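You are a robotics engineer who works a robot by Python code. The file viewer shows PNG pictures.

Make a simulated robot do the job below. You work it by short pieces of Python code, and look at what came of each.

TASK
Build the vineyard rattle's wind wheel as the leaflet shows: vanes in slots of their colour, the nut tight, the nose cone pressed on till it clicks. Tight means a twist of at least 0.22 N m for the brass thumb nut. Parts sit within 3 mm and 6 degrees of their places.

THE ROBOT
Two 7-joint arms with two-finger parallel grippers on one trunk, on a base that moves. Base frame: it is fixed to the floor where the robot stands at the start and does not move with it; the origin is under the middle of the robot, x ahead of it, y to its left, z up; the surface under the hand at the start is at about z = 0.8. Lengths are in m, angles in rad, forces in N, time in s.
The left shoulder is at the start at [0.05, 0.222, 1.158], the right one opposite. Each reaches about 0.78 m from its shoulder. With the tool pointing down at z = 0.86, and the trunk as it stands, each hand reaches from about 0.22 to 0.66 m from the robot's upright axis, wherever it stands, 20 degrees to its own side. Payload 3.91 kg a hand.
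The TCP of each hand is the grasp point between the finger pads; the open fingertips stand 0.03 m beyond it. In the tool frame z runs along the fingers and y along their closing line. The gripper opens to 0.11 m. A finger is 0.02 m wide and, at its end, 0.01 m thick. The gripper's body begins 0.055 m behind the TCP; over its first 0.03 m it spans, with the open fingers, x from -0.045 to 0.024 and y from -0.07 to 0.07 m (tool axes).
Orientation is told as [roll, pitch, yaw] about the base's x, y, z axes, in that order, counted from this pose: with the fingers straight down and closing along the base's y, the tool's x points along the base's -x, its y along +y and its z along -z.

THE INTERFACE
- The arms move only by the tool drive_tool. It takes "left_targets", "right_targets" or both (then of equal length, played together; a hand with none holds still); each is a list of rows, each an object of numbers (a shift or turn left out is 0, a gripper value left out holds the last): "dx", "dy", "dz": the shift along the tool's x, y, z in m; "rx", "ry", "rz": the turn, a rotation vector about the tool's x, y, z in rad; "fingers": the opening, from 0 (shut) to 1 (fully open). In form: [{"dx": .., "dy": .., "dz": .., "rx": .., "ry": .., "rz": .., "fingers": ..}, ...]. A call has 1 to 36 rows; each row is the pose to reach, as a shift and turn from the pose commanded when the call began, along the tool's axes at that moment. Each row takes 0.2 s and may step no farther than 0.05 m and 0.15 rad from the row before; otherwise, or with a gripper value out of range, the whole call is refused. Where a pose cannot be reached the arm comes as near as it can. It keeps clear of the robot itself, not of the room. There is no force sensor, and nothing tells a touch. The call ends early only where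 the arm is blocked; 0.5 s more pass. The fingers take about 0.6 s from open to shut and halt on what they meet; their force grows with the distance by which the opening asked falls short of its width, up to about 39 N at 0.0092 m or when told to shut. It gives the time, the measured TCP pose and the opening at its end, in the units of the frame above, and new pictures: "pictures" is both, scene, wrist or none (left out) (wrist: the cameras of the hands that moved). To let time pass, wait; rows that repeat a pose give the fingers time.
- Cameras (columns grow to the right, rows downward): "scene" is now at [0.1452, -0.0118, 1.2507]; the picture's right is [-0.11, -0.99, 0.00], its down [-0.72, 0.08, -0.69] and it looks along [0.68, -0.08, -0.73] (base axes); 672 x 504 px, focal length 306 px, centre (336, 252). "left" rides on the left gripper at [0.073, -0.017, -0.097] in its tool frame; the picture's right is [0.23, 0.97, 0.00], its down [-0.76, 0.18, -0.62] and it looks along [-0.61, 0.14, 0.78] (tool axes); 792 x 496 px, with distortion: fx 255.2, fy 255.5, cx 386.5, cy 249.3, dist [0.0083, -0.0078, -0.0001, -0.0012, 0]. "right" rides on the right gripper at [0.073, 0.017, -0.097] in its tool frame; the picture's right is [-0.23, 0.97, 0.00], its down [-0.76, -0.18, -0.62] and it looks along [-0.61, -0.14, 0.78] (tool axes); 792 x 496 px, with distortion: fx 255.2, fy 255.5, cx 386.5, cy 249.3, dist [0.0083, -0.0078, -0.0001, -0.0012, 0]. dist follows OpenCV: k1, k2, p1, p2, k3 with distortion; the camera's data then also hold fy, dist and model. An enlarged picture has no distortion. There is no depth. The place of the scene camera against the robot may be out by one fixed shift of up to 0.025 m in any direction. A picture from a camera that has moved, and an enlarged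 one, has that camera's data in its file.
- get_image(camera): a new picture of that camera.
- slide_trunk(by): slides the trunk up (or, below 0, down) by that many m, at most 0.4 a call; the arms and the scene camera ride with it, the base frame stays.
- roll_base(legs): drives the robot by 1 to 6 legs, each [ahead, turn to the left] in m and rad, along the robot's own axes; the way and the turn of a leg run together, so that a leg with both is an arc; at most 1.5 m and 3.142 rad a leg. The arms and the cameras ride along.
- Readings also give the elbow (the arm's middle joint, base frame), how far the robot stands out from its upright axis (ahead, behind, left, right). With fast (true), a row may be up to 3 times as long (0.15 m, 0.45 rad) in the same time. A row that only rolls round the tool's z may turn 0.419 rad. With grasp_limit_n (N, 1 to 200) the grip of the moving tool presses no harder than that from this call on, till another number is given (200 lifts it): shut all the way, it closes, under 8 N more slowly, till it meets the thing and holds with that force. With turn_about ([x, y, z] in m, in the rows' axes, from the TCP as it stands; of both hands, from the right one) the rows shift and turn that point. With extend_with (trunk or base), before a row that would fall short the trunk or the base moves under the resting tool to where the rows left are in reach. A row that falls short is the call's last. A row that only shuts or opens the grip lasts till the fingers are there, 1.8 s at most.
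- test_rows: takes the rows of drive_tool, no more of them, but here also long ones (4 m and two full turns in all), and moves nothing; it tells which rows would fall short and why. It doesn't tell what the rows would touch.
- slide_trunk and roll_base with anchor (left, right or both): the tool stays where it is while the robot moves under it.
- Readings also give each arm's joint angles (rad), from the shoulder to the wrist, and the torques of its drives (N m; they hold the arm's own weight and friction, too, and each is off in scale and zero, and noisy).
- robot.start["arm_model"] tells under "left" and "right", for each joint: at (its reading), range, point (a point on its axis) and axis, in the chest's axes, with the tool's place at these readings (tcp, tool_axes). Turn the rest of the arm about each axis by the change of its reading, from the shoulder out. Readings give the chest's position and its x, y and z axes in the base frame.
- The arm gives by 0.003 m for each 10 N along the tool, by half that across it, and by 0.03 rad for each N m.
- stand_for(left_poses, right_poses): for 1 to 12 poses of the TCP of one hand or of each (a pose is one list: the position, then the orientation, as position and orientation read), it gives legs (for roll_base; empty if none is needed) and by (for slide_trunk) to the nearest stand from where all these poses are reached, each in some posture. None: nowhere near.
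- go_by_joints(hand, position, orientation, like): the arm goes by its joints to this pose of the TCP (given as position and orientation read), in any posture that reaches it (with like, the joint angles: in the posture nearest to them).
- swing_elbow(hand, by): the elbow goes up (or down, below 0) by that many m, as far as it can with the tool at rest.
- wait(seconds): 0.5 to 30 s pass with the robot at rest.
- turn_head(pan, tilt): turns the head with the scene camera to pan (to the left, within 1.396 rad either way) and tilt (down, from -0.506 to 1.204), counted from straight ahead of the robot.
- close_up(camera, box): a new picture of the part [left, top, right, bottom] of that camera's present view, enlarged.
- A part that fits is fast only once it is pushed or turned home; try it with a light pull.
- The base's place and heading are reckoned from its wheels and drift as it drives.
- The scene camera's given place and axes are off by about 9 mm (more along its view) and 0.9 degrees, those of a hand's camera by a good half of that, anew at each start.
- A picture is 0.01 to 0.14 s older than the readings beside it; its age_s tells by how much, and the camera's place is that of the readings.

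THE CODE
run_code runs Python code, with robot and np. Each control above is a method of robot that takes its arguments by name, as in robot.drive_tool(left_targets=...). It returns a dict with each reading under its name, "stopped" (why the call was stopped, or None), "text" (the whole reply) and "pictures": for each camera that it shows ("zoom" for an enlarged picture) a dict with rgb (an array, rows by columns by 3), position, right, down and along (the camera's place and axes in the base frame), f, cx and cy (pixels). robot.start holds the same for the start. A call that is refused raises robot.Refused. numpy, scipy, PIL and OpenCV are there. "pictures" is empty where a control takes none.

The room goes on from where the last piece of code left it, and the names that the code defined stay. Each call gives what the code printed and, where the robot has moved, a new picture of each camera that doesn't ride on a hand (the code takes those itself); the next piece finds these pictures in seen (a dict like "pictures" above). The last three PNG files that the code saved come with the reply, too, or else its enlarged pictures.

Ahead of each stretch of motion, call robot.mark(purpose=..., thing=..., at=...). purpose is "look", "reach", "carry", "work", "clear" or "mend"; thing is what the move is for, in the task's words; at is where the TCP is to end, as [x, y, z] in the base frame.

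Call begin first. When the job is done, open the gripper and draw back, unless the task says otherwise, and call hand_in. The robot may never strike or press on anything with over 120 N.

Request:
begin()

```text
The code runs in /workdir/runs/start0.
time: 0.0
left_position: [0.4062, 0.2833, 1.1811]
left_orientation: [0.0, 0.0, 0.001]
left_opening: 0.1101
left_joint angles: [-0.469, 2.328, 0.77, 1.686, 2.244, -1.625, 0.593]
left_joint torques: [9.36, 5.0, 4.5, -2.57, 0.04, -0.02, 0.05]
left_elbow: [0.1606, 0.4287, 1.3431]
right_position: [0.3862, -0.114, 1.1396]
right_orientation: [0.001, 0.0, 0.0]
right_opening: 0.1101
right_joint angles: [1.81, 0.581, -1.281, 1.812, -1.26, 1.922, -1.827]
right_joint torques: [12.14, 0.32, 5.3, 1.68, -0.07, 0.08, 0.2]
right_elbow: [0.2979, -0.371, 1.229]
trunk travel left (down, up): [-0.4, 0.082]
robot x, y, heading: [-0.0031, 0.0022, 0.008]
stands out: [0.454, 0.293, 0.504, 0.435]
chest position: [0.001, 0.0001, 1.1594]
chest axes: [[1.0, 0.0, 0.0], [0.0, 1.0, 0.0], [0.0, 0.0, 1.0]]
head pan, tilt: [-0.112, 0.815]
at 0 s; pictures: scene
```

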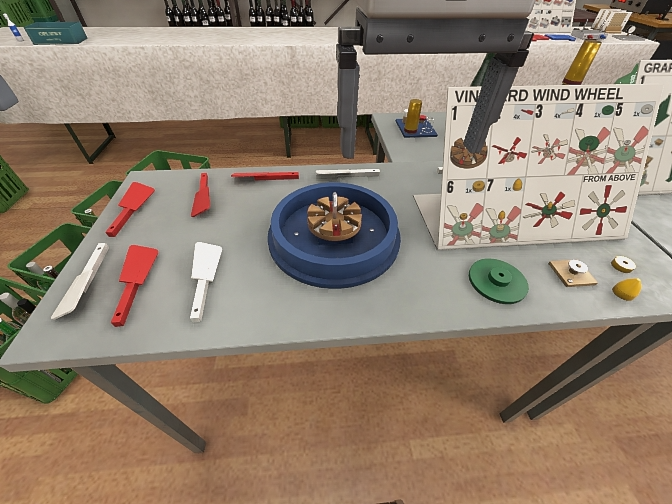

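```python
from PIL import Image
import cv2, json
print(robot.start.keys())
print(robot.start['text'])
print(robot.start['arm_model'])
def save(p, name):
    Image.fromarray(p['rgb']).save(name)
r = robot.close_up(camera='scene', box=[430,80,650,250])
print(r.keys()); z=r['pictures']['zoom']; print({k:v for k,v in z.items() if k!='rgb'}, z['rgb'].shape)
save(z,'leaf.png')
r = robot.close_up(camera='scene', box=[260,170,410,295]); save(r['pictures']['zoom'],'hub.png')
r = robot.close_up(camera='scene', box=[460,225,660,325]); save(r['pictures']['zoom'],'parts.png')
```

```text
dict_keys(['stopped', 'text', 'time', 'left_position', 'left_orientation', 'left_opening', 'left_joint angles', 'left_joint torques', 'left_elbow', 'right_position', 'right_orientation', 'right_opening', 'right_joint angles', 'right_joint torques', 'right_elbow', 'trunk travel left (down, up)', 'robot x, y, heading', 'stands out', 'chest position', 'chest axes', 'head pan, tilt', 'pictures', 'arm_model'])
time: 0.0
left_position: [0.4062, 0.2833, 1.1811]
left_orientation: [0.0, 0.0, 0.001]
left_opening: 0.1101
left_joint angles: [-0.469, 2.328, 0.77, 1.686, 2.244, -1.625, 0.593]
left_joint torques: [9.36, 5.0, 4.5, -2.57, 0.04, -0.02, 0.05]
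left_elbow: [0.1606, 0.4287, 1.3431]
right_position: [0.3862, -0.114, 1.1396]
right_orientation: [0.001, 0.0, 0.0]
right_opening: 0.1101
right_joint angles: [1.81, 0.581, -1.281, 1.812, -1.26, 1.922, -1.827]
right_joint torques: [12.14, 0.32, 5.3, 1.68, -0.07, 0.08, 0.2]
right_elbow: [0.2979, -0.371, 1.229]
trunk travel left (down, up): [-0.4, 0.082]
robot x, y, heading: [-0.0031, 0.0022, 0.008]
stands out: [0.454, 0.293, 0.504, 0.435]
chest position: [0.001, 0.0001, 1.1594]
chest axes: [[1.0, 0.0, 0.0], [0.0, 1.0, 0.0], [0.0, 0.0, 1.0]]
head pan, tilt: [-0.112, 0.815]
{'left': {'at': [-0.4688, 2.32757, 0.76934, 1.68616, 2.24362, -1.62543, 0.59411], 'range': [[-1.15192, 2.96706], [-0.40143, 2.56563], [-2.56563, 2.56563], [0.03491, 2.51327], [-2.86234, 2.86234], [-2.00713, 2.00713], [-3.00197, 3.00197]], 'point': [[0.05, 0.1578, 0.0], [0.05, 0.2222, 0.0], [0.0777, 0.2871, 0.0547], [0.1597, 0.4291, 0.1848], [0.2442, 0.391, 0.2024], [0.4063, 0.2817, 0.2132], [0.4064, 0.2817, 0.1582]], 'axis': [[0.0, -1.0, 0.0], [0.8921, 0.0, -0.4517], [-0.3102, -0.727, -0.6126], [0.3847, 0.4932, -0.7802], [-0.8279, 0.5581, -0.0554], [-0.5589, -0.8292, -0.001], [-0.0012, -0.0004, 1.0]], 'slides': [False, False, False, False, False, False, False], 'tcp': [0.4065, 0.2817, 0.0232], 'tool_axes': [[-1.0, -0.0009, -0.0012], [-0.0009, 1.0, 0.0004], [0.0012, 0.0004, -1.0]]}, 'right': {'at': [1.80921, 0.58172, -1.28037, 1.81165, -1.25943, 1.92196, -1.82649], 'range': [[-1.15192, 2.96706], [-0.40143, 2.56563], [-2.56563, 2.56563], [0.03491, 2.51327], [-2.86234, 2.86234], [-2.00713, 2.00713], [-3.00197, 3.00197]], 'point': [[0.05, -0.1578, 0.0], [0.05, -0.2222, 0.0], [0.1225, -0.2713, 0.0176], [0.3005, -0.3698, 0.0668], [0.3403, -0.2929, 0.1042], [0.3868, -0.115, 0.1716], [0.3868, -0.115, 0.1166]], 'axis':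 [[0.0, -1.0, 0.0], [0.2362, 0.0, -0.9717], [0.8119, -0.5495, 0.1973], [-0.3792, -0.2393, 0.8938], [0.2374, 0.9085, 0.3439], [-0.9675, 0.2529, 0.0], [0.0, -0.0001, -1.0]], 'slides': [False, False, False, False, False, False, False], 'tcp': [0.3868, -0.115, -0.0184], 'tool_axes': [[-1.0, -0.0001, 0.0], [-0.0001, 1.0, -0.0001], [0.0, -0.0001, -1.0]]}}
dict_keys(['stopped', 'text', '2.96 times; it has an f, cx and cy of its own', 'pictures'])
{'position': array([ 0.1452, -0.0118,  1.2507]), 'right': array([-0.111 , -0.9938,  0.    ]), 'down': array([-0.7228,  0.0807, -0.6863]), 'along': array([ 0.6821, -0.0762, -0.7273]), 'f': 907.8, 'cx': -268.8, 'cy': 509.9, 'age_s': 0.015} (504, 672, 3)
at 0 s; pictures: leaf.png, hub.png, parts.png
```

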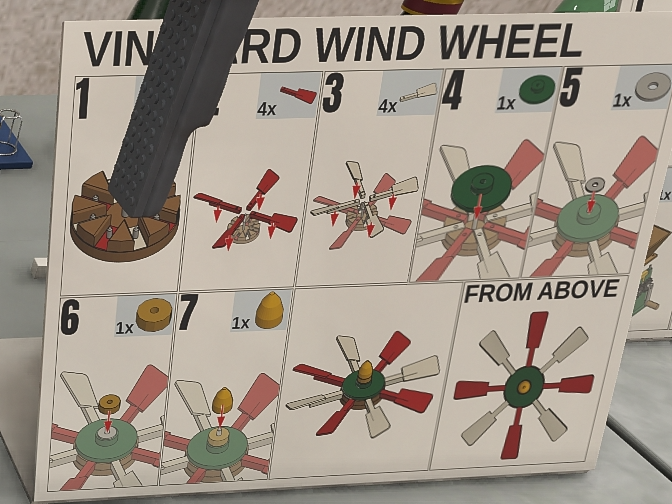

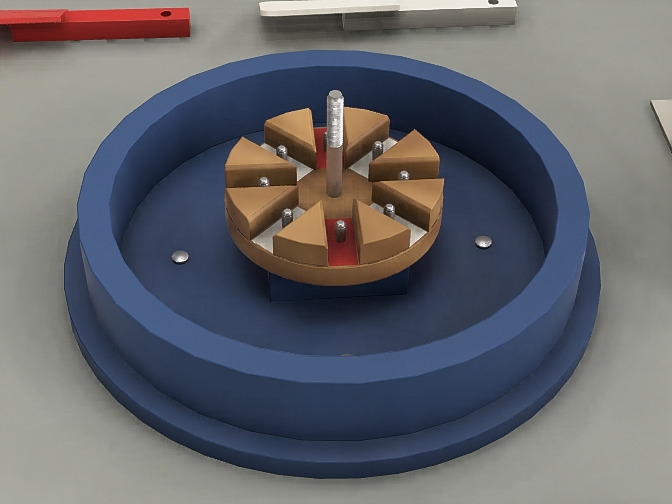

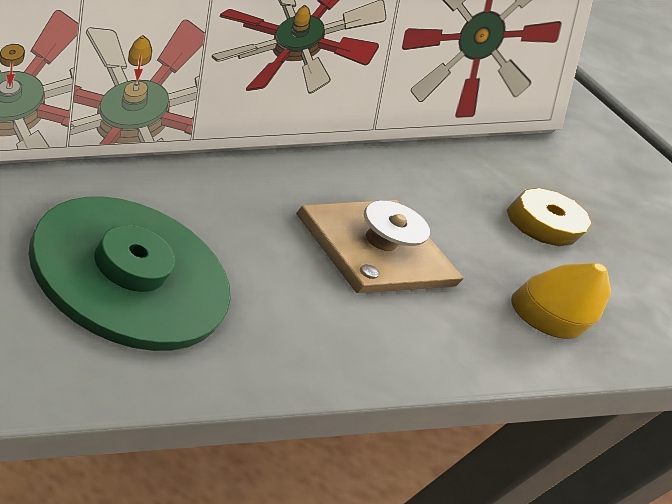

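```python
r = robot.close_up(camera='scene', box=[40,160,260,335]); save(r['pictures']['zoom'],'vanes.png')
r = robot.get_image(camera='left'); L0=r['pictures']['left']; save(L0,'l.png'); print({k:v for k,v in L0.items() if k!='rgb'})
r = robot.get_image(camera='right'); R0=r['pictures']['right']; save(R0,'r.png'); print({k:v for k,v in R0.items() if k!='rgb'})
S0=robot.get_image(camera='scene')['pictures']['scene']; print({k:v for k,v in S0.items() if k!='rgb'})
```

```text
{'position': array([0.3339, 0.2641, 1.2795]), 'right': array([-2.280e-01,  9.736e-01,  8.000e-04]), 'down': array([0.7605, 0.1776, 0.6246]), 'along': array([ 0.608,  0.143, -0.781]), 'f': 255.2, 'cx': 386.5, 'cy': 249.3, 'fy': 255.5, 'dist': array([ 0.0083, -0.0078, -0.0001, -0.0012,  0.    ]), 'model': 'radial', 'age_s': 0.03}
{'position': array([ 0.3135, -0.0978,  1.2356]), 'right': array([2.263e-01, 9.741e-01, 1.000e-04]), 'down': array([ 0.7603, -0.1767,  0.6251]), 'along': array([ 0.6089, -0.1414, -0.7806]), 'f': 255.2, 'cx': 386.5, 'cy': 249.3, 'fy': 255.5, 'dist': array([ 0.0083, -0.0078, -0.0001, -0.0012,  0.    ]), 'model': 'radial', 'age_s': 0.02}
{'position': array([ 0.1452, -0.0118,  1.2507]), 'right': array([-0.111 , -0.9938,  0.    ]), 'down': array([-0.7228,  0.0807, -0.6863]), 'along': array([ 0.6821, -0.0762, -0.7273]), 'f': 306.2, 'cx': 336.0, 'cy': 252.0, 'age_s': 0.015}
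at 0 s; pictures: vanes.png, l.png, r.png
```

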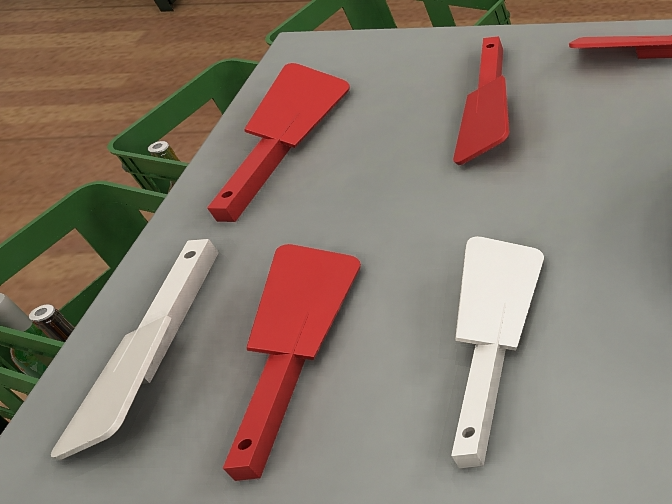

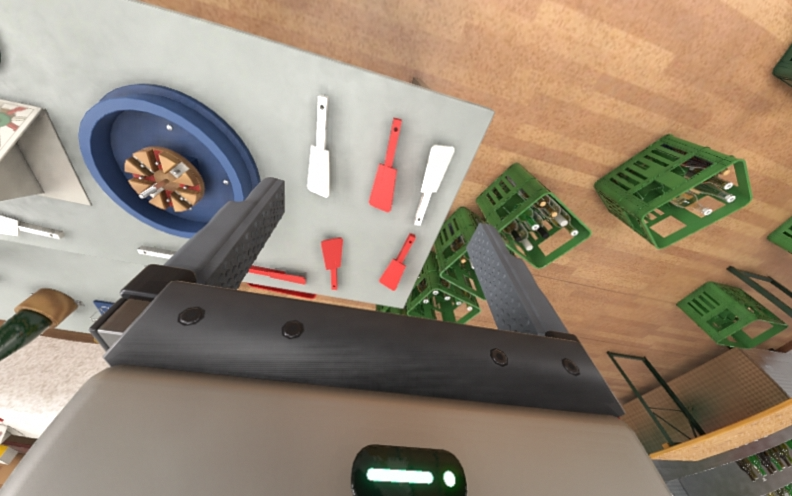

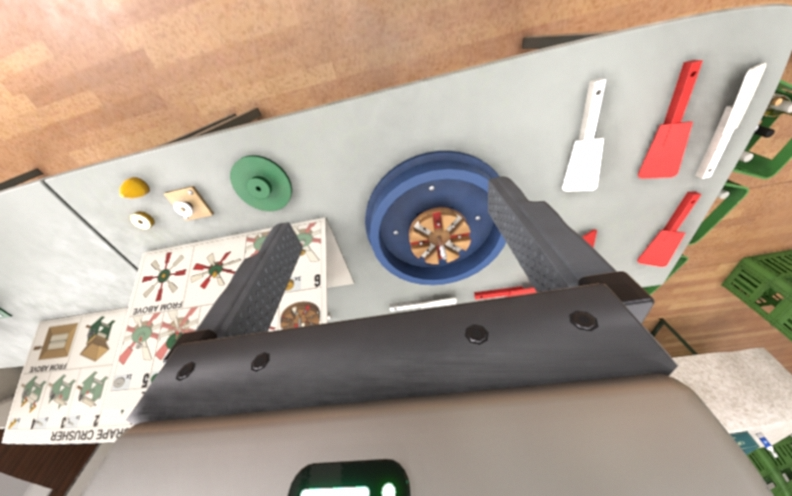

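```python
r = robot.close_up(camera='scene', box=[440,100,545,180]); save(r['pictures']['zoom'],'a.png')
r = robot.close_up(camera='scene', box=[520,100,640,190]); save(r['pictures']['zoom'],'b.png')
r = robot.close_up(camera='scene', box=[440,165,560,255]); save(r['pictures']['zoom'],'c.png')
```

```text
at 0 s; pictures: a.png, b.png, c.png
```

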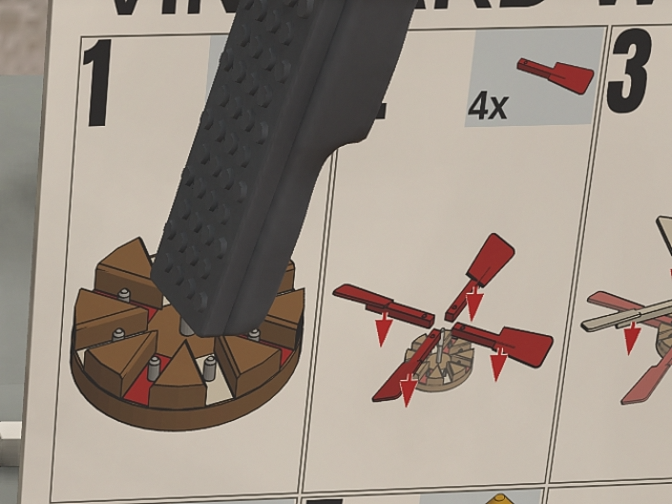

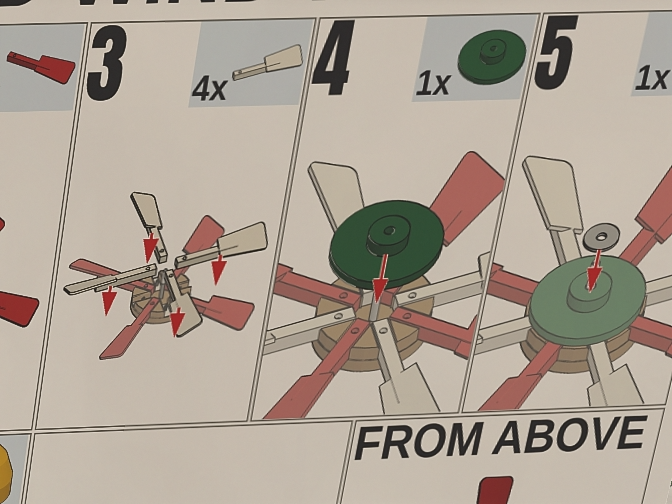

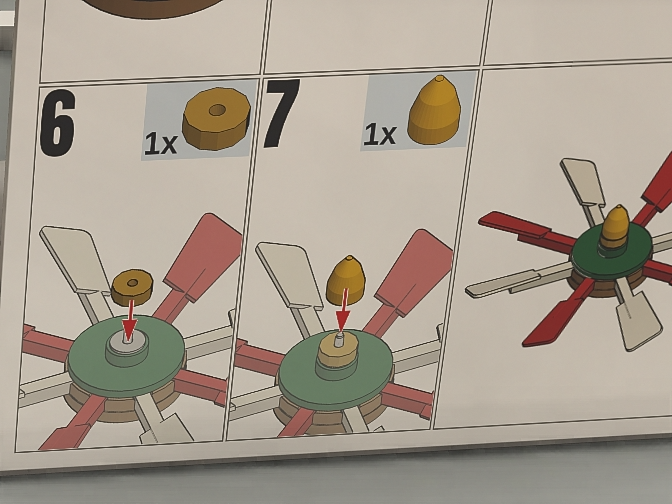

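```python
r = robot.close_up(camera='scene', box=[520,165,640,255]); save(r['pictures']['zoom'],'a.png')
r = robot.close_up(camera='left', box=[0,80,280,270]); ZL=r['pictures']['zoom']; save(ZL,'b.png')
r = robot.close_up(camera='right', box=[355,140,525,300]); ZR=r['pictures']['zoom']; save(ZR,'c.png')
print({k:v for k,v in ZL.items() if k!='rgb'},ZL['rgb'].shape);print({k:v for k,v in ZR.items() if k!='rgb'},ZR['rgb'].shape)
```

```text
{'position': array([0.3339, 0.2641, 1.2795]), 'right': array([-2.280e-01,  9.736e-01,  8.000e-04]), 'down': array([0.7605, 0.1776, 0.6246]), 'along': array([ 0.608,  0.143, -0.781]), 'f': 644.9, 'cx': 1036.8, 'cy': 444.6, 'age_s': 0.03} (498, 792, 3)
{'position': array([ 0.3135, -0.0978,  1.2356]), 'right': array([2.263e-01, 9.741e-01, 1.000e-04]), 'down': array([ 0.7603, -0.1767,  0.6251]), 'along': array([ 0.6089, -0.1414, -0.7806]), 'f': 796.0, 'cx': 228.9, 'cy': 340.1, 'age_s': 0.02} (498, 792, 3)
at 0 s; pictures: a.png, b.png, c.png
```

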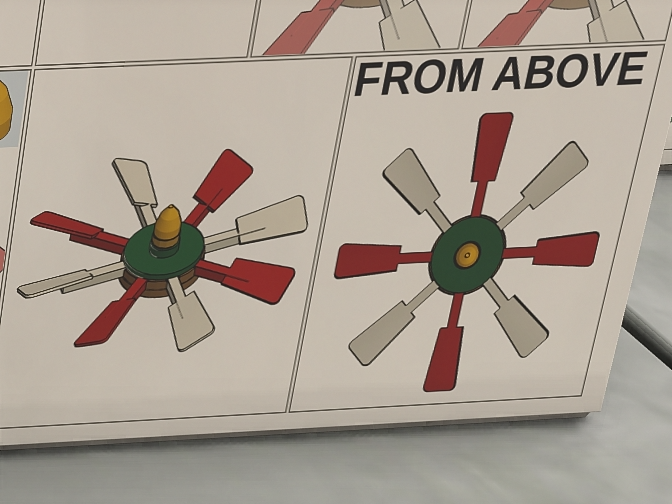

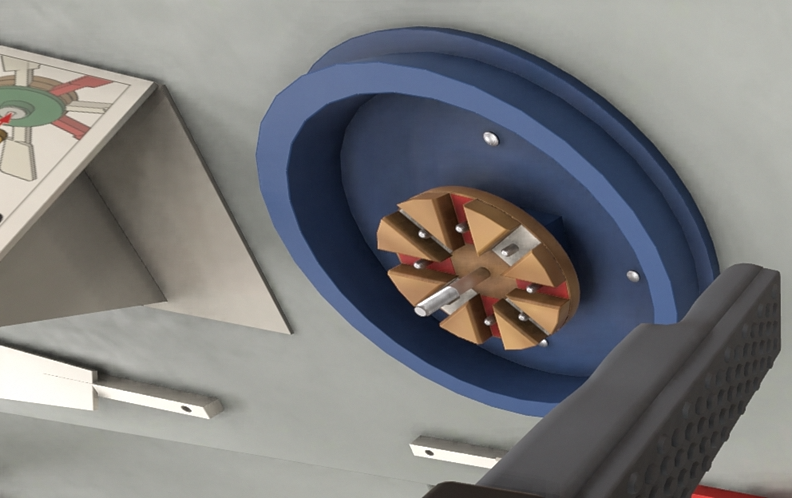

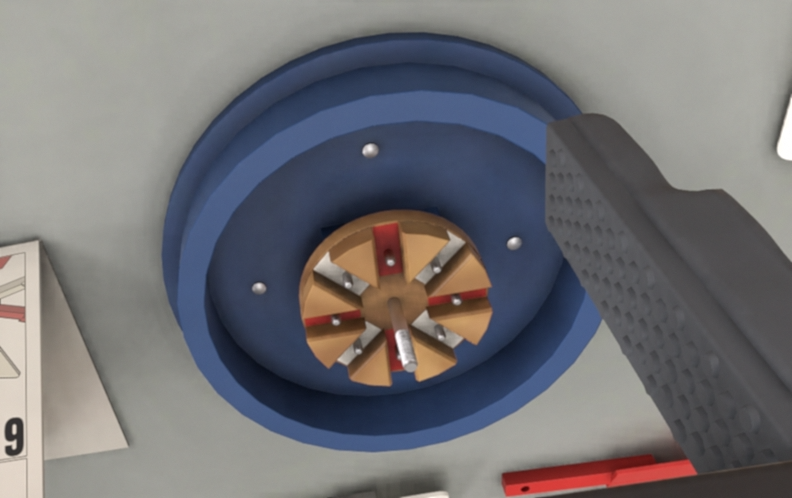

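```python
from scipy.spatial.transform import Rotation as Rot
from scipy.optimize import least_squares
from PIL import ImageDraw
np.set_printoptions(precision=4, suppress=True, linewidth=160)
DB={}
def zoom(cam, box, name):
    r=robot.close_up(camera=cam, box=[int(round(b)) for b in box]); z=r['pictures']['zoom']; z['cam']=cam; DB[name]=z; save(z,name+'.png'); return z
def full(cam,name):
    z=robot.get_image(camera=cam)['pictures'][cam]; z['cam']=cam; DB[name]=z; save(z,name+'.png'); return z
def camR(p): 
    M=np.array([p['right'],p['down'],p['along']],float).T
    U,_,Vt=np.linalg.svd(M); return U@Vt
def norm_xy(p,u,v):
    if 'dist' in p:
        K=np.array([[p['f'],0,p['cx']],[0,p['fy'],p['cy']],[0,0,1]])
        return cv2.undistortPoints(np.array([[[u,v]]],float),K,np.array(p['dist'],float))[0,0]
    return np.array([(u-p['cx'])/p['f'],(v-p['cy'])/p['f']])
CAL={'scene':np.zeros(6),'left':np.zeros(6),'right':np.zeros(6)}
def campose(p,cal=None):
    c=(cal or CAL)[p['cam']]; R=camR(p)
    return np.array(p['position'])+R@c[:3], R@Rot.from_rotvec(c[3:]).as_matrix()
def ray(p,u,v,cal=None):
    o,R=campose(p,cal); x=norm_xy(p,u,v); d=R@np.array([x[0],x[1],1.]); return o,d/np.linalg.norm(d)
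def onz(p,u,v,z,cal=None):
    o,d=ray(p,u,v,cal); return o+d*(z-o[2])/d[2]
def proj(p,P,cal=None):
    o,R=campose(p,cal); q=(np.atleast_2d(P)-o)@R
    x=q[:,0]/q[:,2]; y=q[:,1]/q[:,2]
    if 'dist' in p:
        k1,k2,p1,p2,k3=p['dist']; r2=x*x+y*y; s=1+k1*r2+k2*r2**2+k3*r2**3
        x,y=x*s+2*p1*x*y+p2*(r2+2*x*x), y*s+p1*(r2+2*y*y)+2*p2*x*y
        return np.c_[p['f']*x+p['cx'],p['fy']*y+p['cy']]
    return np.c_[p['f']*x+p['cx'],p['f']*y+p['cy']]
def tri(obs,cal=None):
    A=np.zeros((3,3));b=np.zeros(3);rs=[]
    for n,u,v in obs:
        o,d=ray(DB[n],u,v,cal); M=np.eye(3)-np.outer(d,d); A+=M;b+=M@o; rs.append((o,M))
    P=np.linalg.solve(A,b); return P,[round(float(np.linalg.norm(M@(P-o)))*1000,1) for o,M in rs]
for n,p,c in (('S0',S0,'scene'),('L0',L0,'left'),('R0',R0,'right')): p['cam']=c; DB[n]=p
zoom('scene',[279,180,391,264],'s_hub')
zoom('left',[100,135,232,218],'l_hub')
zoom('right',[374,195,506,278],'r_hub')
```

```text
at 0 s; pictures: s_hub.png, l_hub.png, r_hub.png
```

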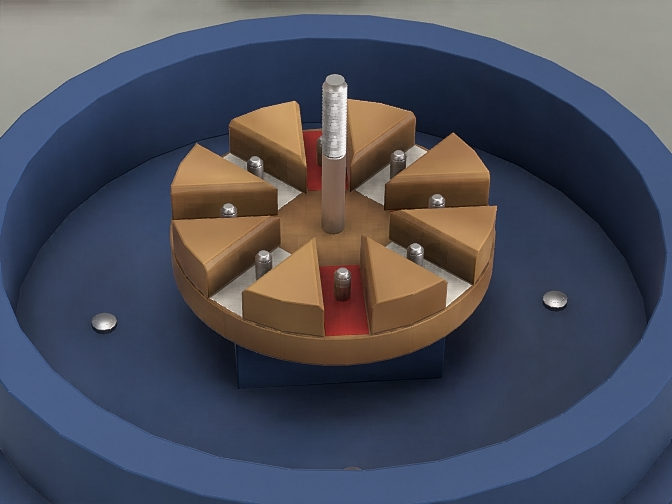

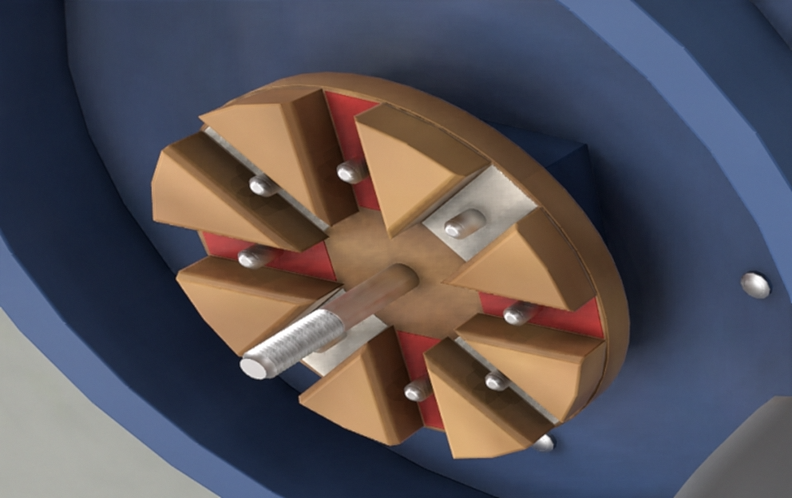

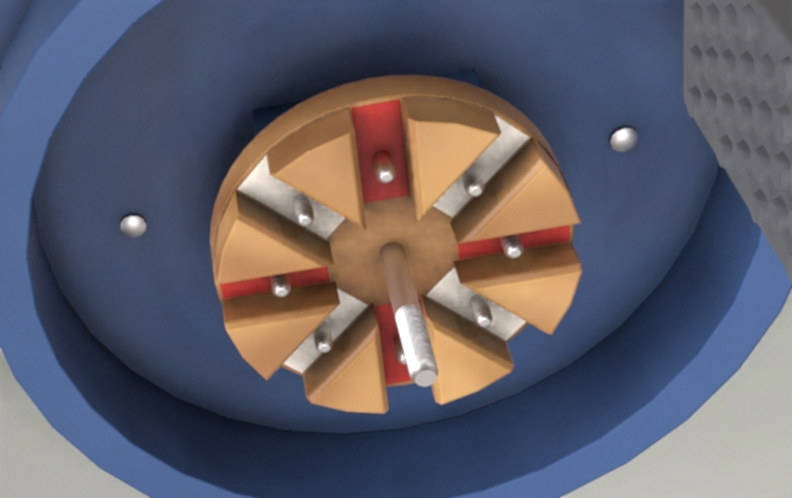

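```python
OBS={
'sp':[('s_hub',335,79),('l_hub',253,368),('r_hub',425,378)],
'p180':[('s_hub',343,272),('l_hub',345,172),('r_hub',386,175)],
'p135':[('s_hub',263,255),('l_hub',453,230),('r_hub',475,188)],
'p90':[('s_hub',229,207),('l_hub',512,317),('r_hub',513,249)],
'p45':[('s_hub',255,160),('l_hub',492,381),('r_hub',484,319)],
'p315':[('s_hub',399,154),('r_hub',324,346)],
'p270':[('s_hub',437,198),('l_hub',246,259),('r_hub',281,288)],
'p225':[('s_hub',415,248),('l_hub',257,186),('r_hub',305,215)],
'scrL':[('s_hub',104,321),('l_hub',755,284),('r_hub',623,138)],
'scrR':[('s_hub',555,298),('r_hub',133,225)],
}
for k,o in OBS.items():
    print(k,tri(o), tri([x for x in o if x[0][0]!='s']) if len(o)>2 else '')
zoom('scene',[100,235,235,336],'s_v1')
zoom('left',[285,88,485,228],'l_v1')
zoom('right',[550,50,780,200],'r_v1')
```

```text
sp (array([ 0.6005, -0.0635,  0.9187]), [3.2, 1.3, 2.9]) (array([ 0.602 , -0.066 ,  0.9156]), [0.7, 0.7])
p180 (array([ 0.5656, -0.0623,  0.8708]), [3.9, 1.8, 3.5]) (array([ 0.5671, -0.0653,  0.8662]), [0.8, 0.8])
p135 (array([ 0.5764, -0.0382,  0.8706]), [3.7, 1.4, 3.3]) (array([ 0.5778, -0.0408,  0.8662]), [0.4, 0.4])
p90 (array([ 0.601 , -0.029 ,  0.8703]), [3.6, 1.4, 3.1]) (array([ 0.6025, -0.0312,  0.8661]), [0.3, 0.3])
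p45 (array([ 0.6242, -0.0392,  0.871 ]), [3.2, 1.4, 2.8]) (array([ 0.6258, -0.0415,  0.8674]), [0.7, 0.7])
p315 (array([ 0.6316, -0.0881,  0.8637]), [3.1, 3.1]) 
p270 (array([ 0.5988, -0.0969,  0.8707]), [4.0, 1.3, 3.6]) (array([ 0.6007, -0.1005,  0.8663]), [0.6, 0.6])
p225 (array([ 0.5745, -0.0863,  0.8709]), [4.1, 1.1, 3.7]) (array([ 0.5762, -0.0898,  0.8662]), [0.2, 0.2])
scrL (array([0.6017, 0.0154, 0.8237]), [3.7, 1.6, 3.1]) (array([0.6033, 0.0136, 0.8188]), [0.4, 0.4])
scrR (array([ 0.6048, -0.1415,  0.8172]), [4.1, 4.1])
at 0 s; pictures: s_v1.png, l_v1.png, r_v1.png
```

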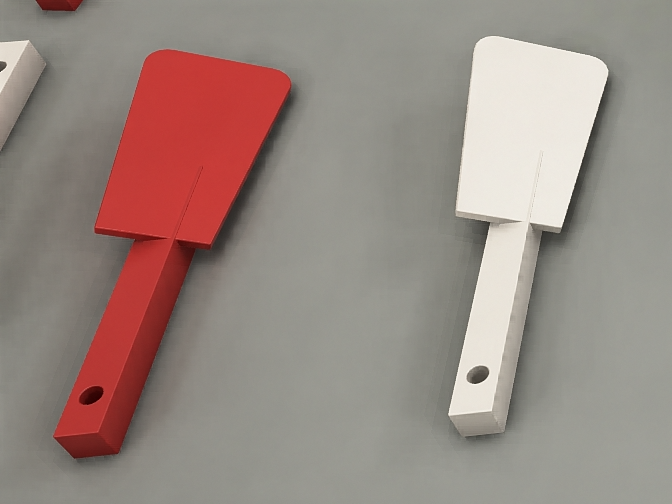

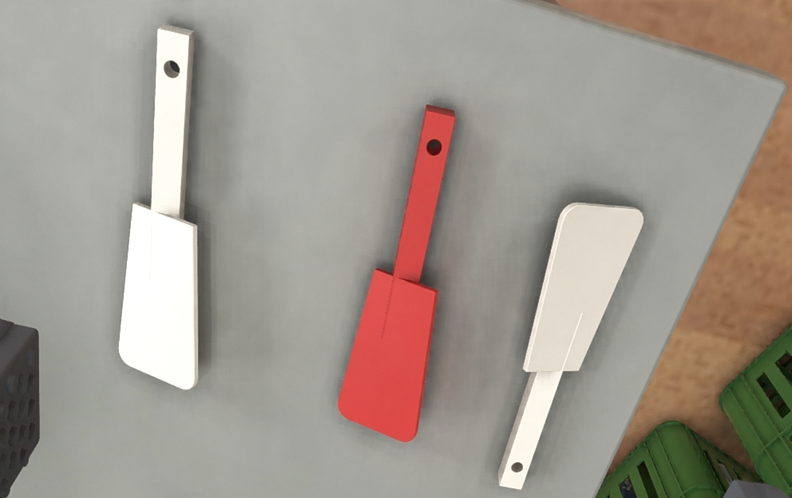

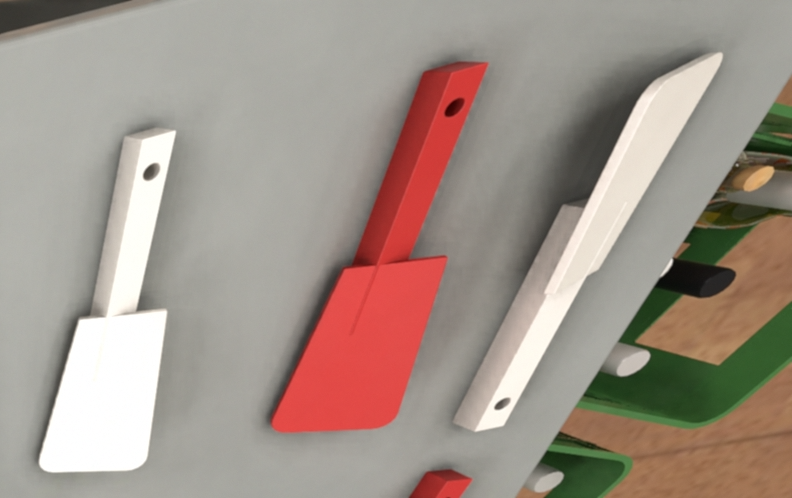

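```python
zoom('scene',[100,160,235,261],'s_v2')
zoom('left',[290,215,440,310],'l_v2')
zoom('scene',[222,130,390,225],'s_v3')
```

```text
at 0 s; pictures: s_v2.png, l_v2.png, s_v3.png
```

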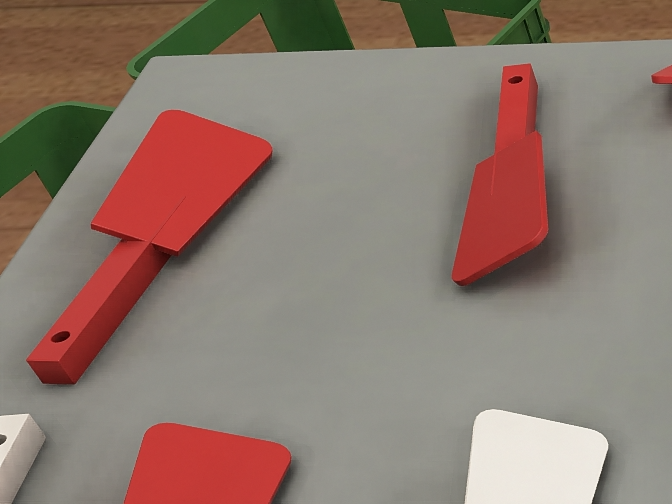

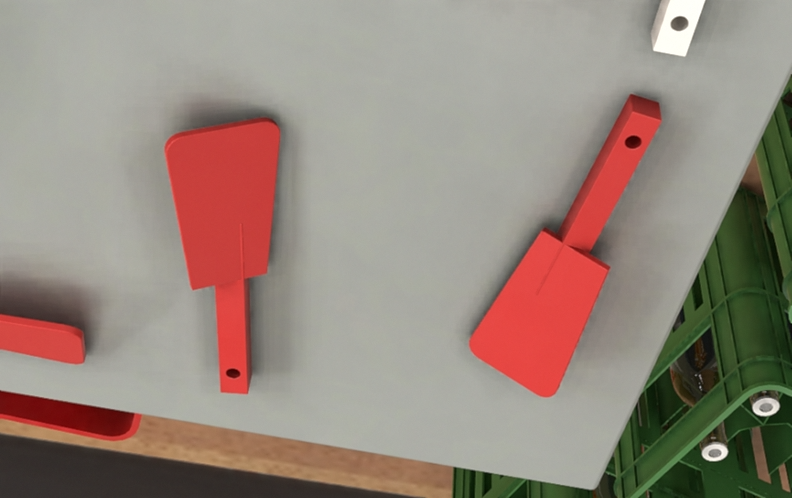

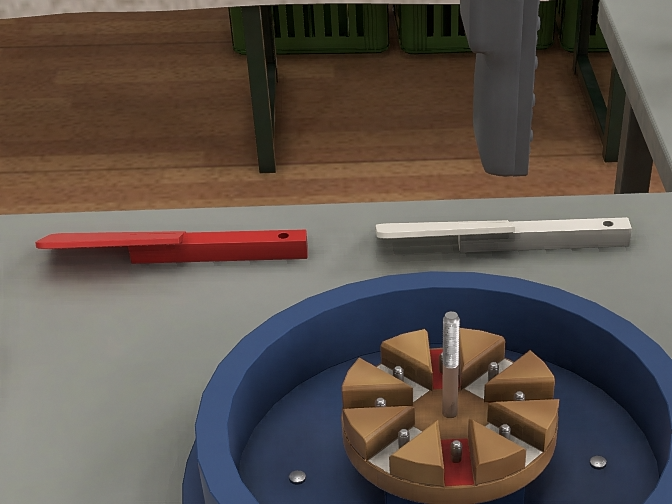

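```python
zoom('scene',[540,230,660,320],'s_p')
zoom('right',[110,145,300,245],'r_p')
zoom('left',[0,190,200,290],'l_v4')
```

```text
at 0 s; pictures: s_p.png, r_p.png, l_v4.png
```

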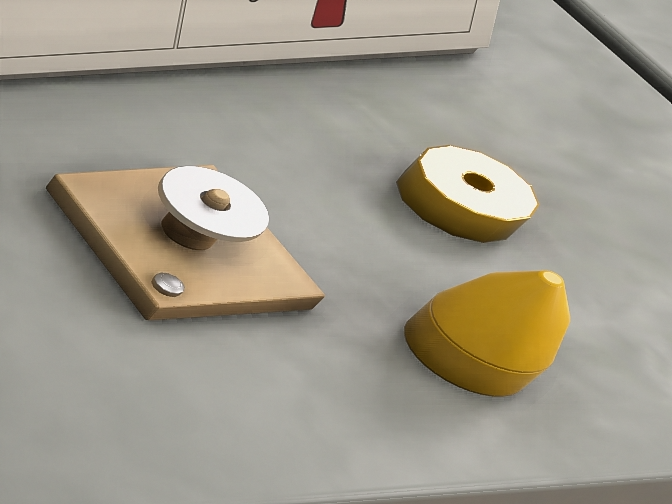

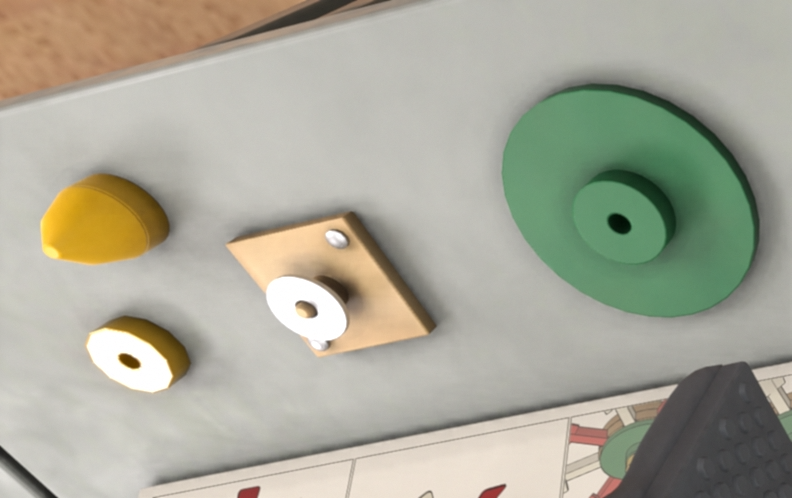

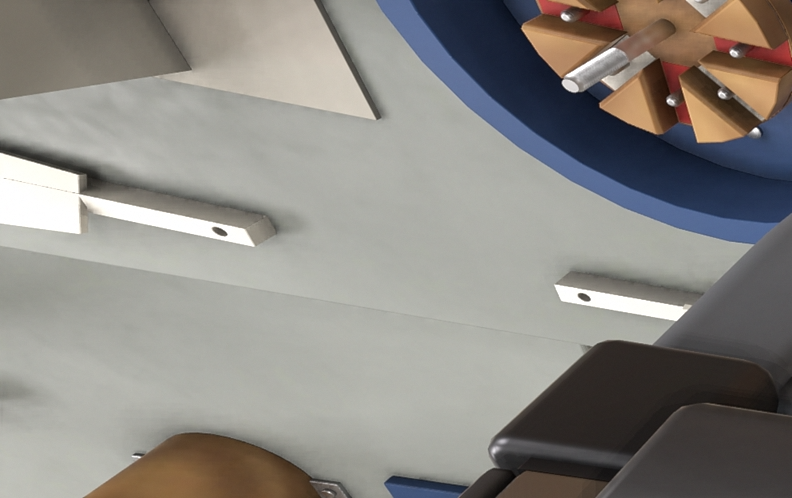

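```python
ZR['cam']='right'; DB['ZR']=ZR; ZL['cam']='left'; DB['ZL']=ZL
OBS.update({
'RA':[('s_v1',91,395),('l_v1',434,147),('r_v1',454,107)],
'WA':[('s_v1',478,374),('l_v1',172,69),('r_v1',151,172)],
'WB':[('l_v1',517,467),('r_v1',502,403)],
'RB':[('s_v2',60,337),('l_v2',633,142)],
'RC':[('s_v2',515,79),('l_v2',233,373)],
'WC':[('s_v3',608,224),('l_v4',584,297)],
'RD':[('s_v3',283,236),('ZR',525,488)],
'RA_j':[('s_v1',175,239),('l_v1',393,278),('r_v1',379,265)],
'RA_e':[('s_v1',202,166),('l_v1',383,338),('r_v1',353,332)],
'RA_c1':[('s_v1',54,436),('l_v1',455,112),('r_v1',488,63)],
'RA_c2':[('s_v1',101,432),('l_v1',426,108),('r_v1',452,66)],
'RA_b1':[('s_v1',95,228),('l_v1',437,292),('r_v1',446,257)],
'RA_b2':[('s_v1',212,244),('l_v1',376,269),('r_v1',344,269)],
'peg':[('s_p',218,197),('r_p',304,310)],
'nut':[('s_p',479,181),('r_p',129,360)],
'cone':[('s_p',551,278),('r_p',51,252)],
'pscr':[('s_p',169,283),('r_p',336,238)],
'tcorner':[('s_v2',152,57),('l_v2',597,490)],
})
def BA(OBS, groups, verbose=True):
    names=list(OBS); X0=np.array([tri(OBS[n])[0] for n in names])
    cams=['scene','left','right']
    sig={'scene':[.012]*3+[.009]*3,'left':[.003]*3+[.005]*3,'right':[.003]*3+[.005]*3}
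    def res(x):
        cal={c:x[6*i:6*i+6] for i,c in enumerate(cams)}; X=x[18:].reshape(-1,3); r=[]
        for c in cams: r+=list(cal[c]/sig[c])
        for n,P in zip(names,X):
            for pn,u,v in OBS[n]:
                r+=list((proj(DB[pn],P,cal)[0]-[u,v])/1.5)
        for g in groups:
            zs=np.array([X[names.index(n),2] for n in g]); r+=list((zs-zs.mean())/0.0003)
        return np.array(r)
    s=least_squares(res,np.r_[np.concatenate([CAL[c] for c in cams]),X0.ravel()],x_scale='jac',loss='soft_l1')
    cal={c:s.x[6*i:6*i+6] for i,c in enumerate(cams)}; X=dict(zip(names,s.x[18:].reshape(-1,3)))
    if verbose:
        print(cal, s.cost)
        for n in names: print(n,X[n],[np.round(proj(DB[pn],X[n],cal)[0]-[u,v],1).tolist() for pn,u,v in OBS[n]])
    return cal,X
G=[['p180','p135','p90','p45','p315','p270','p225'],['RA','WA','WB','RB','RC','WC','RD','RA_j','RA_c1','RA_c2'],['scrL','scrR']]
cal,X=BA(OBS,G); CAL.update(cal)
```

```text
{'scene': array([ 0.0041,  0.0106, -0.013 ,  0.0075,  0.0077, -0.0113]), 'left': array([-0.0003, -0.0001, -0.0006,  0.0013,  0.0017, -0.0038]), 'right': array([ 0.0008,  0.0005,  0.0011,  0.0022, -0.0066,  0.0027])} 16.107146203535386
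sp [ 0.604  -0.0681  0.9132] [[-0.0, -0.2], [-0.1, 0.4], [-0.1, -0.6]]
p180 [ 0.5686 -0.0674  0.8638] [[-0.2, -0.0], [-0.1, 0.8], [-0.3, -0.9]]
p135 [ 0.5795 -0.0427  0.8638] [[0.2, -0.3], [0.0, -0.4], [0.3, 0.2]]
p90 [ 0.6044 -0.0332  0.8637] [[-0.3, 0.5], [-0.7, -0.3], [0.7, 1.1]]
p45 [ 0.6285 -0.0438  0.8639] [[0.1, 0.5], [0.4, 0.6], [-0.5, -0.4]]
p315 [ 0.628  -0.0932  0.8638] [[-0.2, -0.5], [-0.2, -0.4]]
p270 [ 0.6027 -0.1028  0.8638] [[-0.0, 0.4], [-0.2, -0.1], [0.3, 0.5]]
p225 [ 0.578  -0.092   0.8638] [[0.1, 0.2], [0.5, -1.1], [-0.0, 1.7]]
scrL [0.6054 0.0117 0.8154] [[0.4, 0.1], [-0.1, 0.4], [0.3, -0.3]]
scrR [ 0.6025 -0.1476  0.8154] [[-0.1, 0.0], [-0.1, 0.0]]
RA [0.4379 0.3049 0.8155] [[0.9, -0.3], [0.2, 0.0], [0.9, -0.3]]
WA [0.4337 0.1809 0.8155] [[0.3, -0.5], [-0.3, 0.1], [0.6, -0.6]]
WB [0.5984 0.3983 0.8155] [[0.2, -0.2], [-0.1, 0.2]]
RB [0.6605 0.3976 0.8155] [[0.7, -0.5], [1.0, -0.5]]
RC [0.8462 0.2444 0.8155] [[0.6, 0.2], [0.6, 0.1]]
WC [ 0.8342 -0.1984  0.8155] [[-0.2, -0.8], [-0.1, -0.5]]
RD [0.838  0.0166 0.8155] [[0.1, -0.6], [0.0, -0.6]]
RA_j [0.5031 0.3003 0.8155] [[-0.8, -1.4], [0.7, -1.7], [-1.7, -0.1]]
RA_e [0.5369 0.3019 0.8158] [[-1.7, 0.1], [-0.6, -0.8], [-0.8, 1.0]]
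RA_c1 [0.4229 0.3108 0.8155] [[0.8, 0.3], [-0.3, 4.5], [0.6, -1.5]]
RA_c2 [0.4224 0.2967 0.8156] [[-0.8, 1.6], [-0.3, -0.3], [-0.4, 3.6]]
RA_b1 [0.5031 0.3233 0.8237] [[0.4, 0.2], [0.0, 0.3], [0.4, -0.1]]
RA_b2 [0.5041 0.2906 0.8092] [[-0.7, 0.2], [-0.7, 0.4], [-0.4, -0.2]]
peg [ 0.4558 -0.5141  0.8268] [[-0.2, 0.1], [-0.2, 0.1]]
nut [ 0.4646 -0.6277  0.8128] [[-0.2, 0.1], [-0.3, 0.2]]
cone [ 0.4043 -0.5822  0.8395] [[0.4, -0.3], [0.6, -0.3]]
pscr [ 0.4341 -0.4914  0.8107] [[-0.1, 0.0], [-0.1, 0.1]]
tcorner [0.9128 0.453  0.7988] [[-0.1, 0.3], [-0.2, 0.2]]
at 0 s; pictures: none, as the robot has not moved
```

```python
print('spindle base', tri([('s_hub',334,227),('l_hub',404,276),('r_hub',391,253)]))
# near red slot floor corners
print('floor outer L',tri([('s_hub',325,335),('r_hub',401,100),('l_hub',378,103)]))
print('floor outer R',tri([('s_hub',370,333),('r_hub',352,108),('l_hub',325,91)]))
print('wedge tip L',tri([('s_hub',314,237),('r_hub',419,220),('l_hub',391,238)]))
print('wedge tip R',tri([('s_hub',363,235),('r_hub',363,228)]))
print('wedge outer L',tri([('s_hub',320,307),('l_hub',355,119)]))
for uv in [(0,367),(200,353),(400,337),(672,317),(128,172),(300,163),(375,163)]: print('table',uv,onz(DB['S0'],*uv,0.80))
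for uv in [(438,248),(630,238),(413,196)]: print('leaf',uv,onz(DB['S0'],*uv,0.80))
print('WD',onz(DB['l_v4'],220,231,0.8155),onz(DB['l_v4'],83,197,0.8155), onz(DB['l_v4'],380,119,0.80))
# leaflet top corners: on the vertical-ish plane
print('leaf top left',tri([('S0',447,87),('R0',327,420)]))
print('leaf top right',tri([('S0',643,82),('R0',118,440)]))
for uv in [(390,502)]: print([onz(DB['S0'],*uv,z) for z in (0.1,0.3,0.5)])
Hc=np.array([0.6037,-0.068,0])
def overlay(name,curves,out,pts=None):
    p=DB[name]; im=Image.fromarray(p['rgb']).copy(); d=ImageDraw.Draw(im)
    for c in curves:
        uv=proj(p,np.array(c)); d.line([tuple(x) for x in uv],fill=(0,255,0),width=1)
    for P in (pts if pts is not None else []):
        u,v=proj(p,P)[0]; d.line([(u-5,v),(u+5,v)],fill=(255,0,255)); d.line([(u,v-5),(u,v+5)],fill=(255,0,255))
    im.save(out)
def circ(c,r,z,n=72):
    t=np.linspace(0,2*np.pi,n+1); return np.c_[c[0]+r*np.cos(t),c[1]+r*np.sin(t),np.full(n+1,z)]
zoom('scene',[260,170,410,295],'s_stand')
overlay('s_stand',[circ(Hc,.112,.852),circ(Hc,.127,.852)],'o1.png')
overlay('ZR',[circ(Hc,.112,.852),circ(Hc,.127,.852)],'o2.png')
overlay('ZL',[circ(Hc,.112,.852),circ(Hc,.127,.852)],'o3.png')
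```

```text
spindle base (array([ 0.6046, -0.0684,  0.8531]), [0.5, 0.2, 0.5])
floor outer L (array([ 0.5506, -0.0599,  0.8543]), [0.4, 0.5, 0.2])
floor outer R (array([ 0.5508, -0.0739,  0.8534]), [0.5, 0.4, 0.0])
wedge tip L (array([ 0.5858, -0.0598,  0.8647]), [0.2, 0.3, 0.2])
wedge tip R (array([ 0.5858, -0.076 ,  0.8641]), [0.0, 0.0])
wedge outer L (array([ 0.5506, -0.0583,  0.866 ]), [0.1, 0.1])
table (0, 367) [0.3715 0.455  0.8   ]
table (200, 353) [0.3639 0.1659 0.8   ]
table (400, 337) [ 0.3591 -0.1497  0.8   ]
table (672, 317) [ 0.3485 -0.6293  0.8   ]
table (128, 172) [0.908  0.4572 0.8   ]
table (300, 163) [ 0.9153 -0.0032  0.8   ]
table (375, 163) [ 0.8972 -0.2155  0.8   ]
leaf (438, 248) [ 0.55   -0.2802  0.8   ]
leaf (630, 238) [ 0.5397 -0.7104  0.8   ]
leaf (413, 196) [ 0.733  -0.2793  0.8   ]
WD [ 0.8287 -0.3901  0.8155] [ 0.8192 -0.453   0.8155] [ 0.7352 -0.2812  0.8   ]
leaf top left (array([ 3.8007, -1.7217,  0.0307]), [2.2, 2.2])
leaf top right (array([ 0.7525, -0.7215,  1.0674]), [20.8, 20.8])
[array([ 0.2006, -0.1967,  0.1   ]), array([ 0.188, -0.165,  0.3  ]), array([ 0.1755, -0.1333,  0.5   ])]
at 0 s; pictures: o1.png, o2.png, o3.png
```

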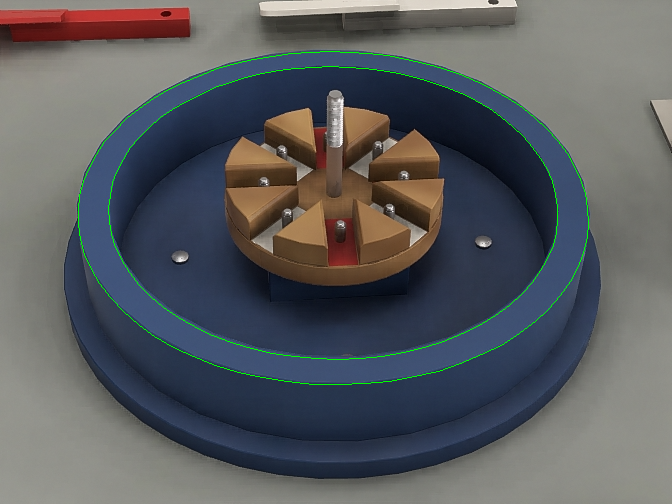

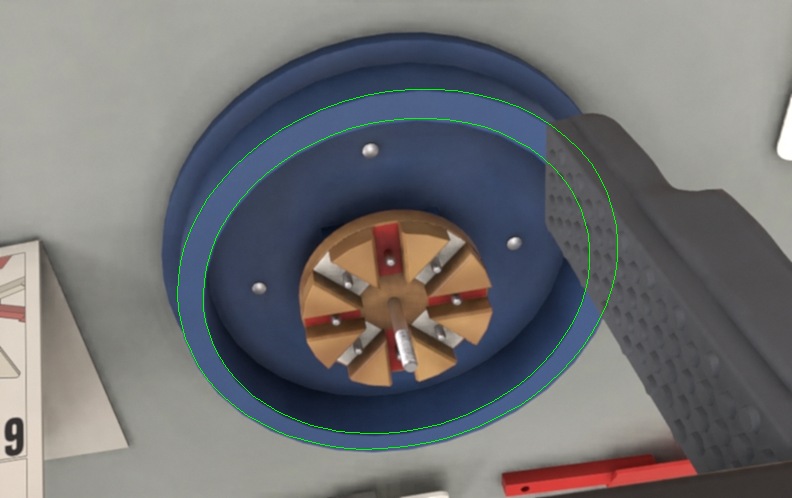

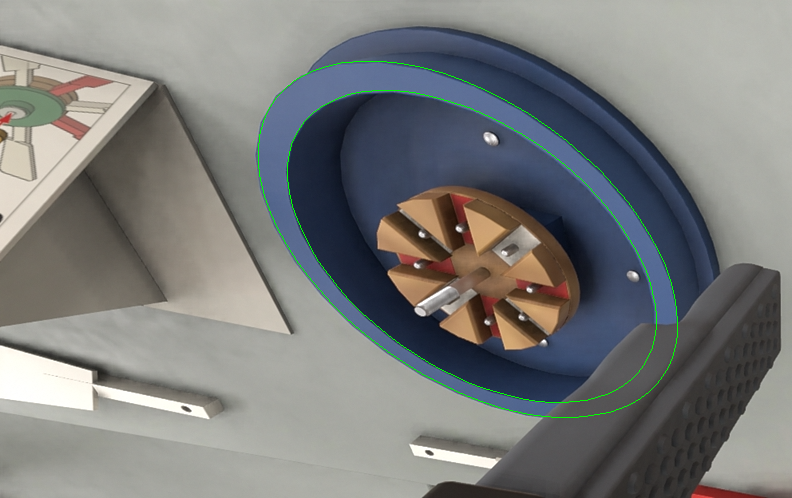

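```python
def ony(p,u,v,y):
    o,d=ray(p,u,v); return o+d*(y-o[1])/d[1]
print('top left',ony(DB['S0'],447,87,-0.2795), 'top right', ony(DB['S0'],643,82,-0.709))
zoom('scene',[400,70,560,190],'s_lf')
zoom('left',[0,60,230,330],'l_lf')
print('RA',X['RA'],onz(DB['l_v1'],393,278,0.8155))
for nm,P,yaw in [('RD',[0.838,0.06,0.832],np.pi/2),('WC',[0.834,-0.155,0.832],np.pi/2),('WD',[0.823,-0.43,0.832],-np.pi/2),('RC',[0.80,0.245,0.832],np.pi)]:
    for h in ('left','right'):
        try:
            r=robot.stand_for(**{h+'_poses':[P+[0,0,yaw]]}); print(nm,h,r['text'])
        except Exception as e: print(nm,h,e)
```

```text
top left [ 0.6984 -0.2795  1.063 ] top right [ 0.7351 -0.709   1.0513]
RA [0.4379 0.3049 0.8155] [0.5041 0.3002 0.8155]
RD left legs: [[0.15, 0.0], [0.0, -1.047]]
by: -0.1
RD right legs: [[0.0, 0.464], [0.1677, 0.0], [0.0, 0.583]]
by: -0.1
WC left legs: [[0.0, -0.785], [0.2121, 0.0], [0.0, -0.262]]
by: -0.1
WC right legs: [[0.0, -0.464], [0.1677, 0.0], [0.0, 1.511]]
by: -0.1
WD left legs: [[0.0, -1.19], [0.4039, 0.0], [0.0, 0.143]]
by: -0.1
WD right legs: [[0.0, -1.107], [0.3354, 0.0], [0.0, 2.154]]
by: -0.1
RC left legs: [[0.0, 0.464], [0.1677, 0.0], [0.0, -1.511]]
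by: 0.0
RC right legs: [[0.0, 0.785], [0.2121, 0.0], [0.0, 0.262]]
by: -0.1
at 0 s; pictures: scene, s_lf.png, l_lf.png
```

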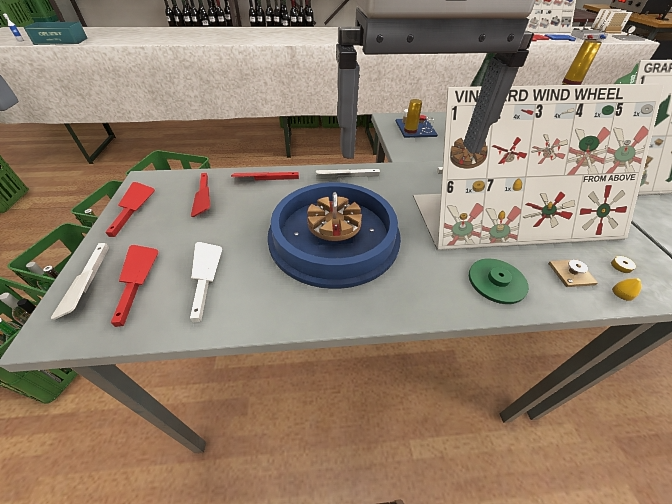

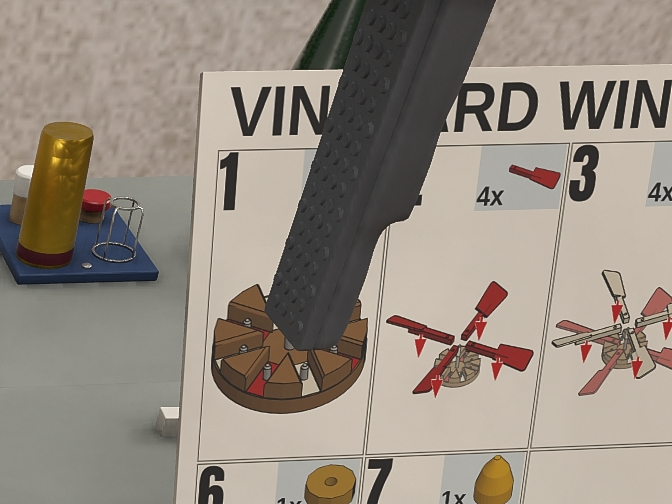

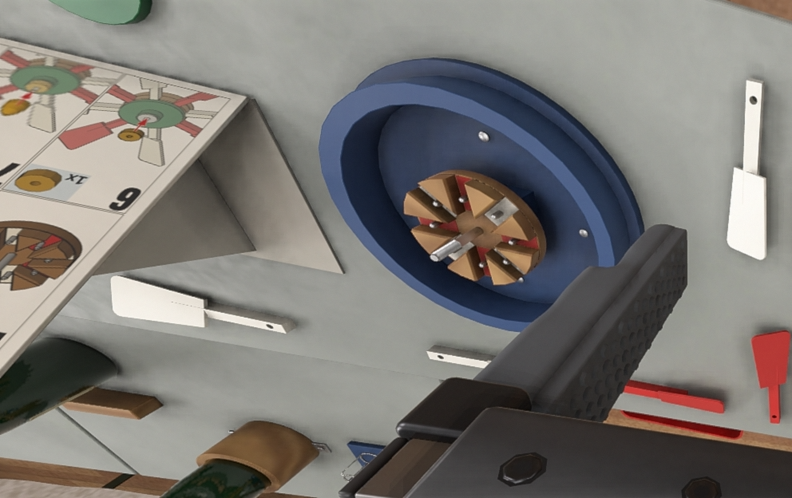

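```python
robot.mark(purpose='look',thing='room between the robot and the table',at=list(robot.start['left_position']))
r=robot.turn_head(pan=0.0,tilt=1.204); print(r['text'])
S1=r['pictures']['scene']; S1['cam']='scene'; DB['S1']=S1; print({k:v for k,v in S1.items() if k!='rgb'})
```

```text
time: 1.3
left_position: [0.4062, 0.2833, 1.1811]
left_orientation: [0.0, 0.0, 0.001]
left_opening: 0.1101
left_joint angles: [-0.469, 2.328, 0.77, 1.686, 2.244, -1.625, 0.593]
left_joint torques: [9.7, 4.96, 4.26, -2.15, 0.04, -0.03, 0.05]
left_elbow: [0.1606, 0.4287, 1.3431]
right_position: [0.3862, -0.114, 1.1396]
right_orientation: [0.001, 0.0, 0.0]
right_opening: 0.1101
right_joint angles: [1.81, 0.581, -1.281, 1.812, -1.26, 1.922, -1.827]
right_joint torques: [12.12, 0.2, 5.23, 1.61, -0.02, 0.04, 0.14]
right_elbow: [0.3017, -0.3706, 1.2253]
trunk travel left (down, up): [-0.4, 0.082]
robot x, y, heading: [-0.0031, 0.0022, 0.008]
stands out: [0.454, 0.293, 0.504, 0.435]
chest position: [0.001, 0.0001, 1.1594]
chest axes: [[1.0, 0.0, 0.0], [0.0, 1.0, 0.0], [0.0, 0.0, 1.0]]
head pan, tilt: [-0.002, 1.201]
{'position': array([ 0.1095, -0.0001,  1.2164]), 'right': array([-0.0015, -1.    ,  0.    ]), 'down': array([-0.9324,  0.0014, -0.3613]), 'along': array([ 0.3613, -0.0005, -0.9324]), 'f': 306.2, 'cx': 336.0, 'cy': 252.0, 'age_s': 0.036, 'cam': 'scene'}
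at 1 s; pictures: scene
```

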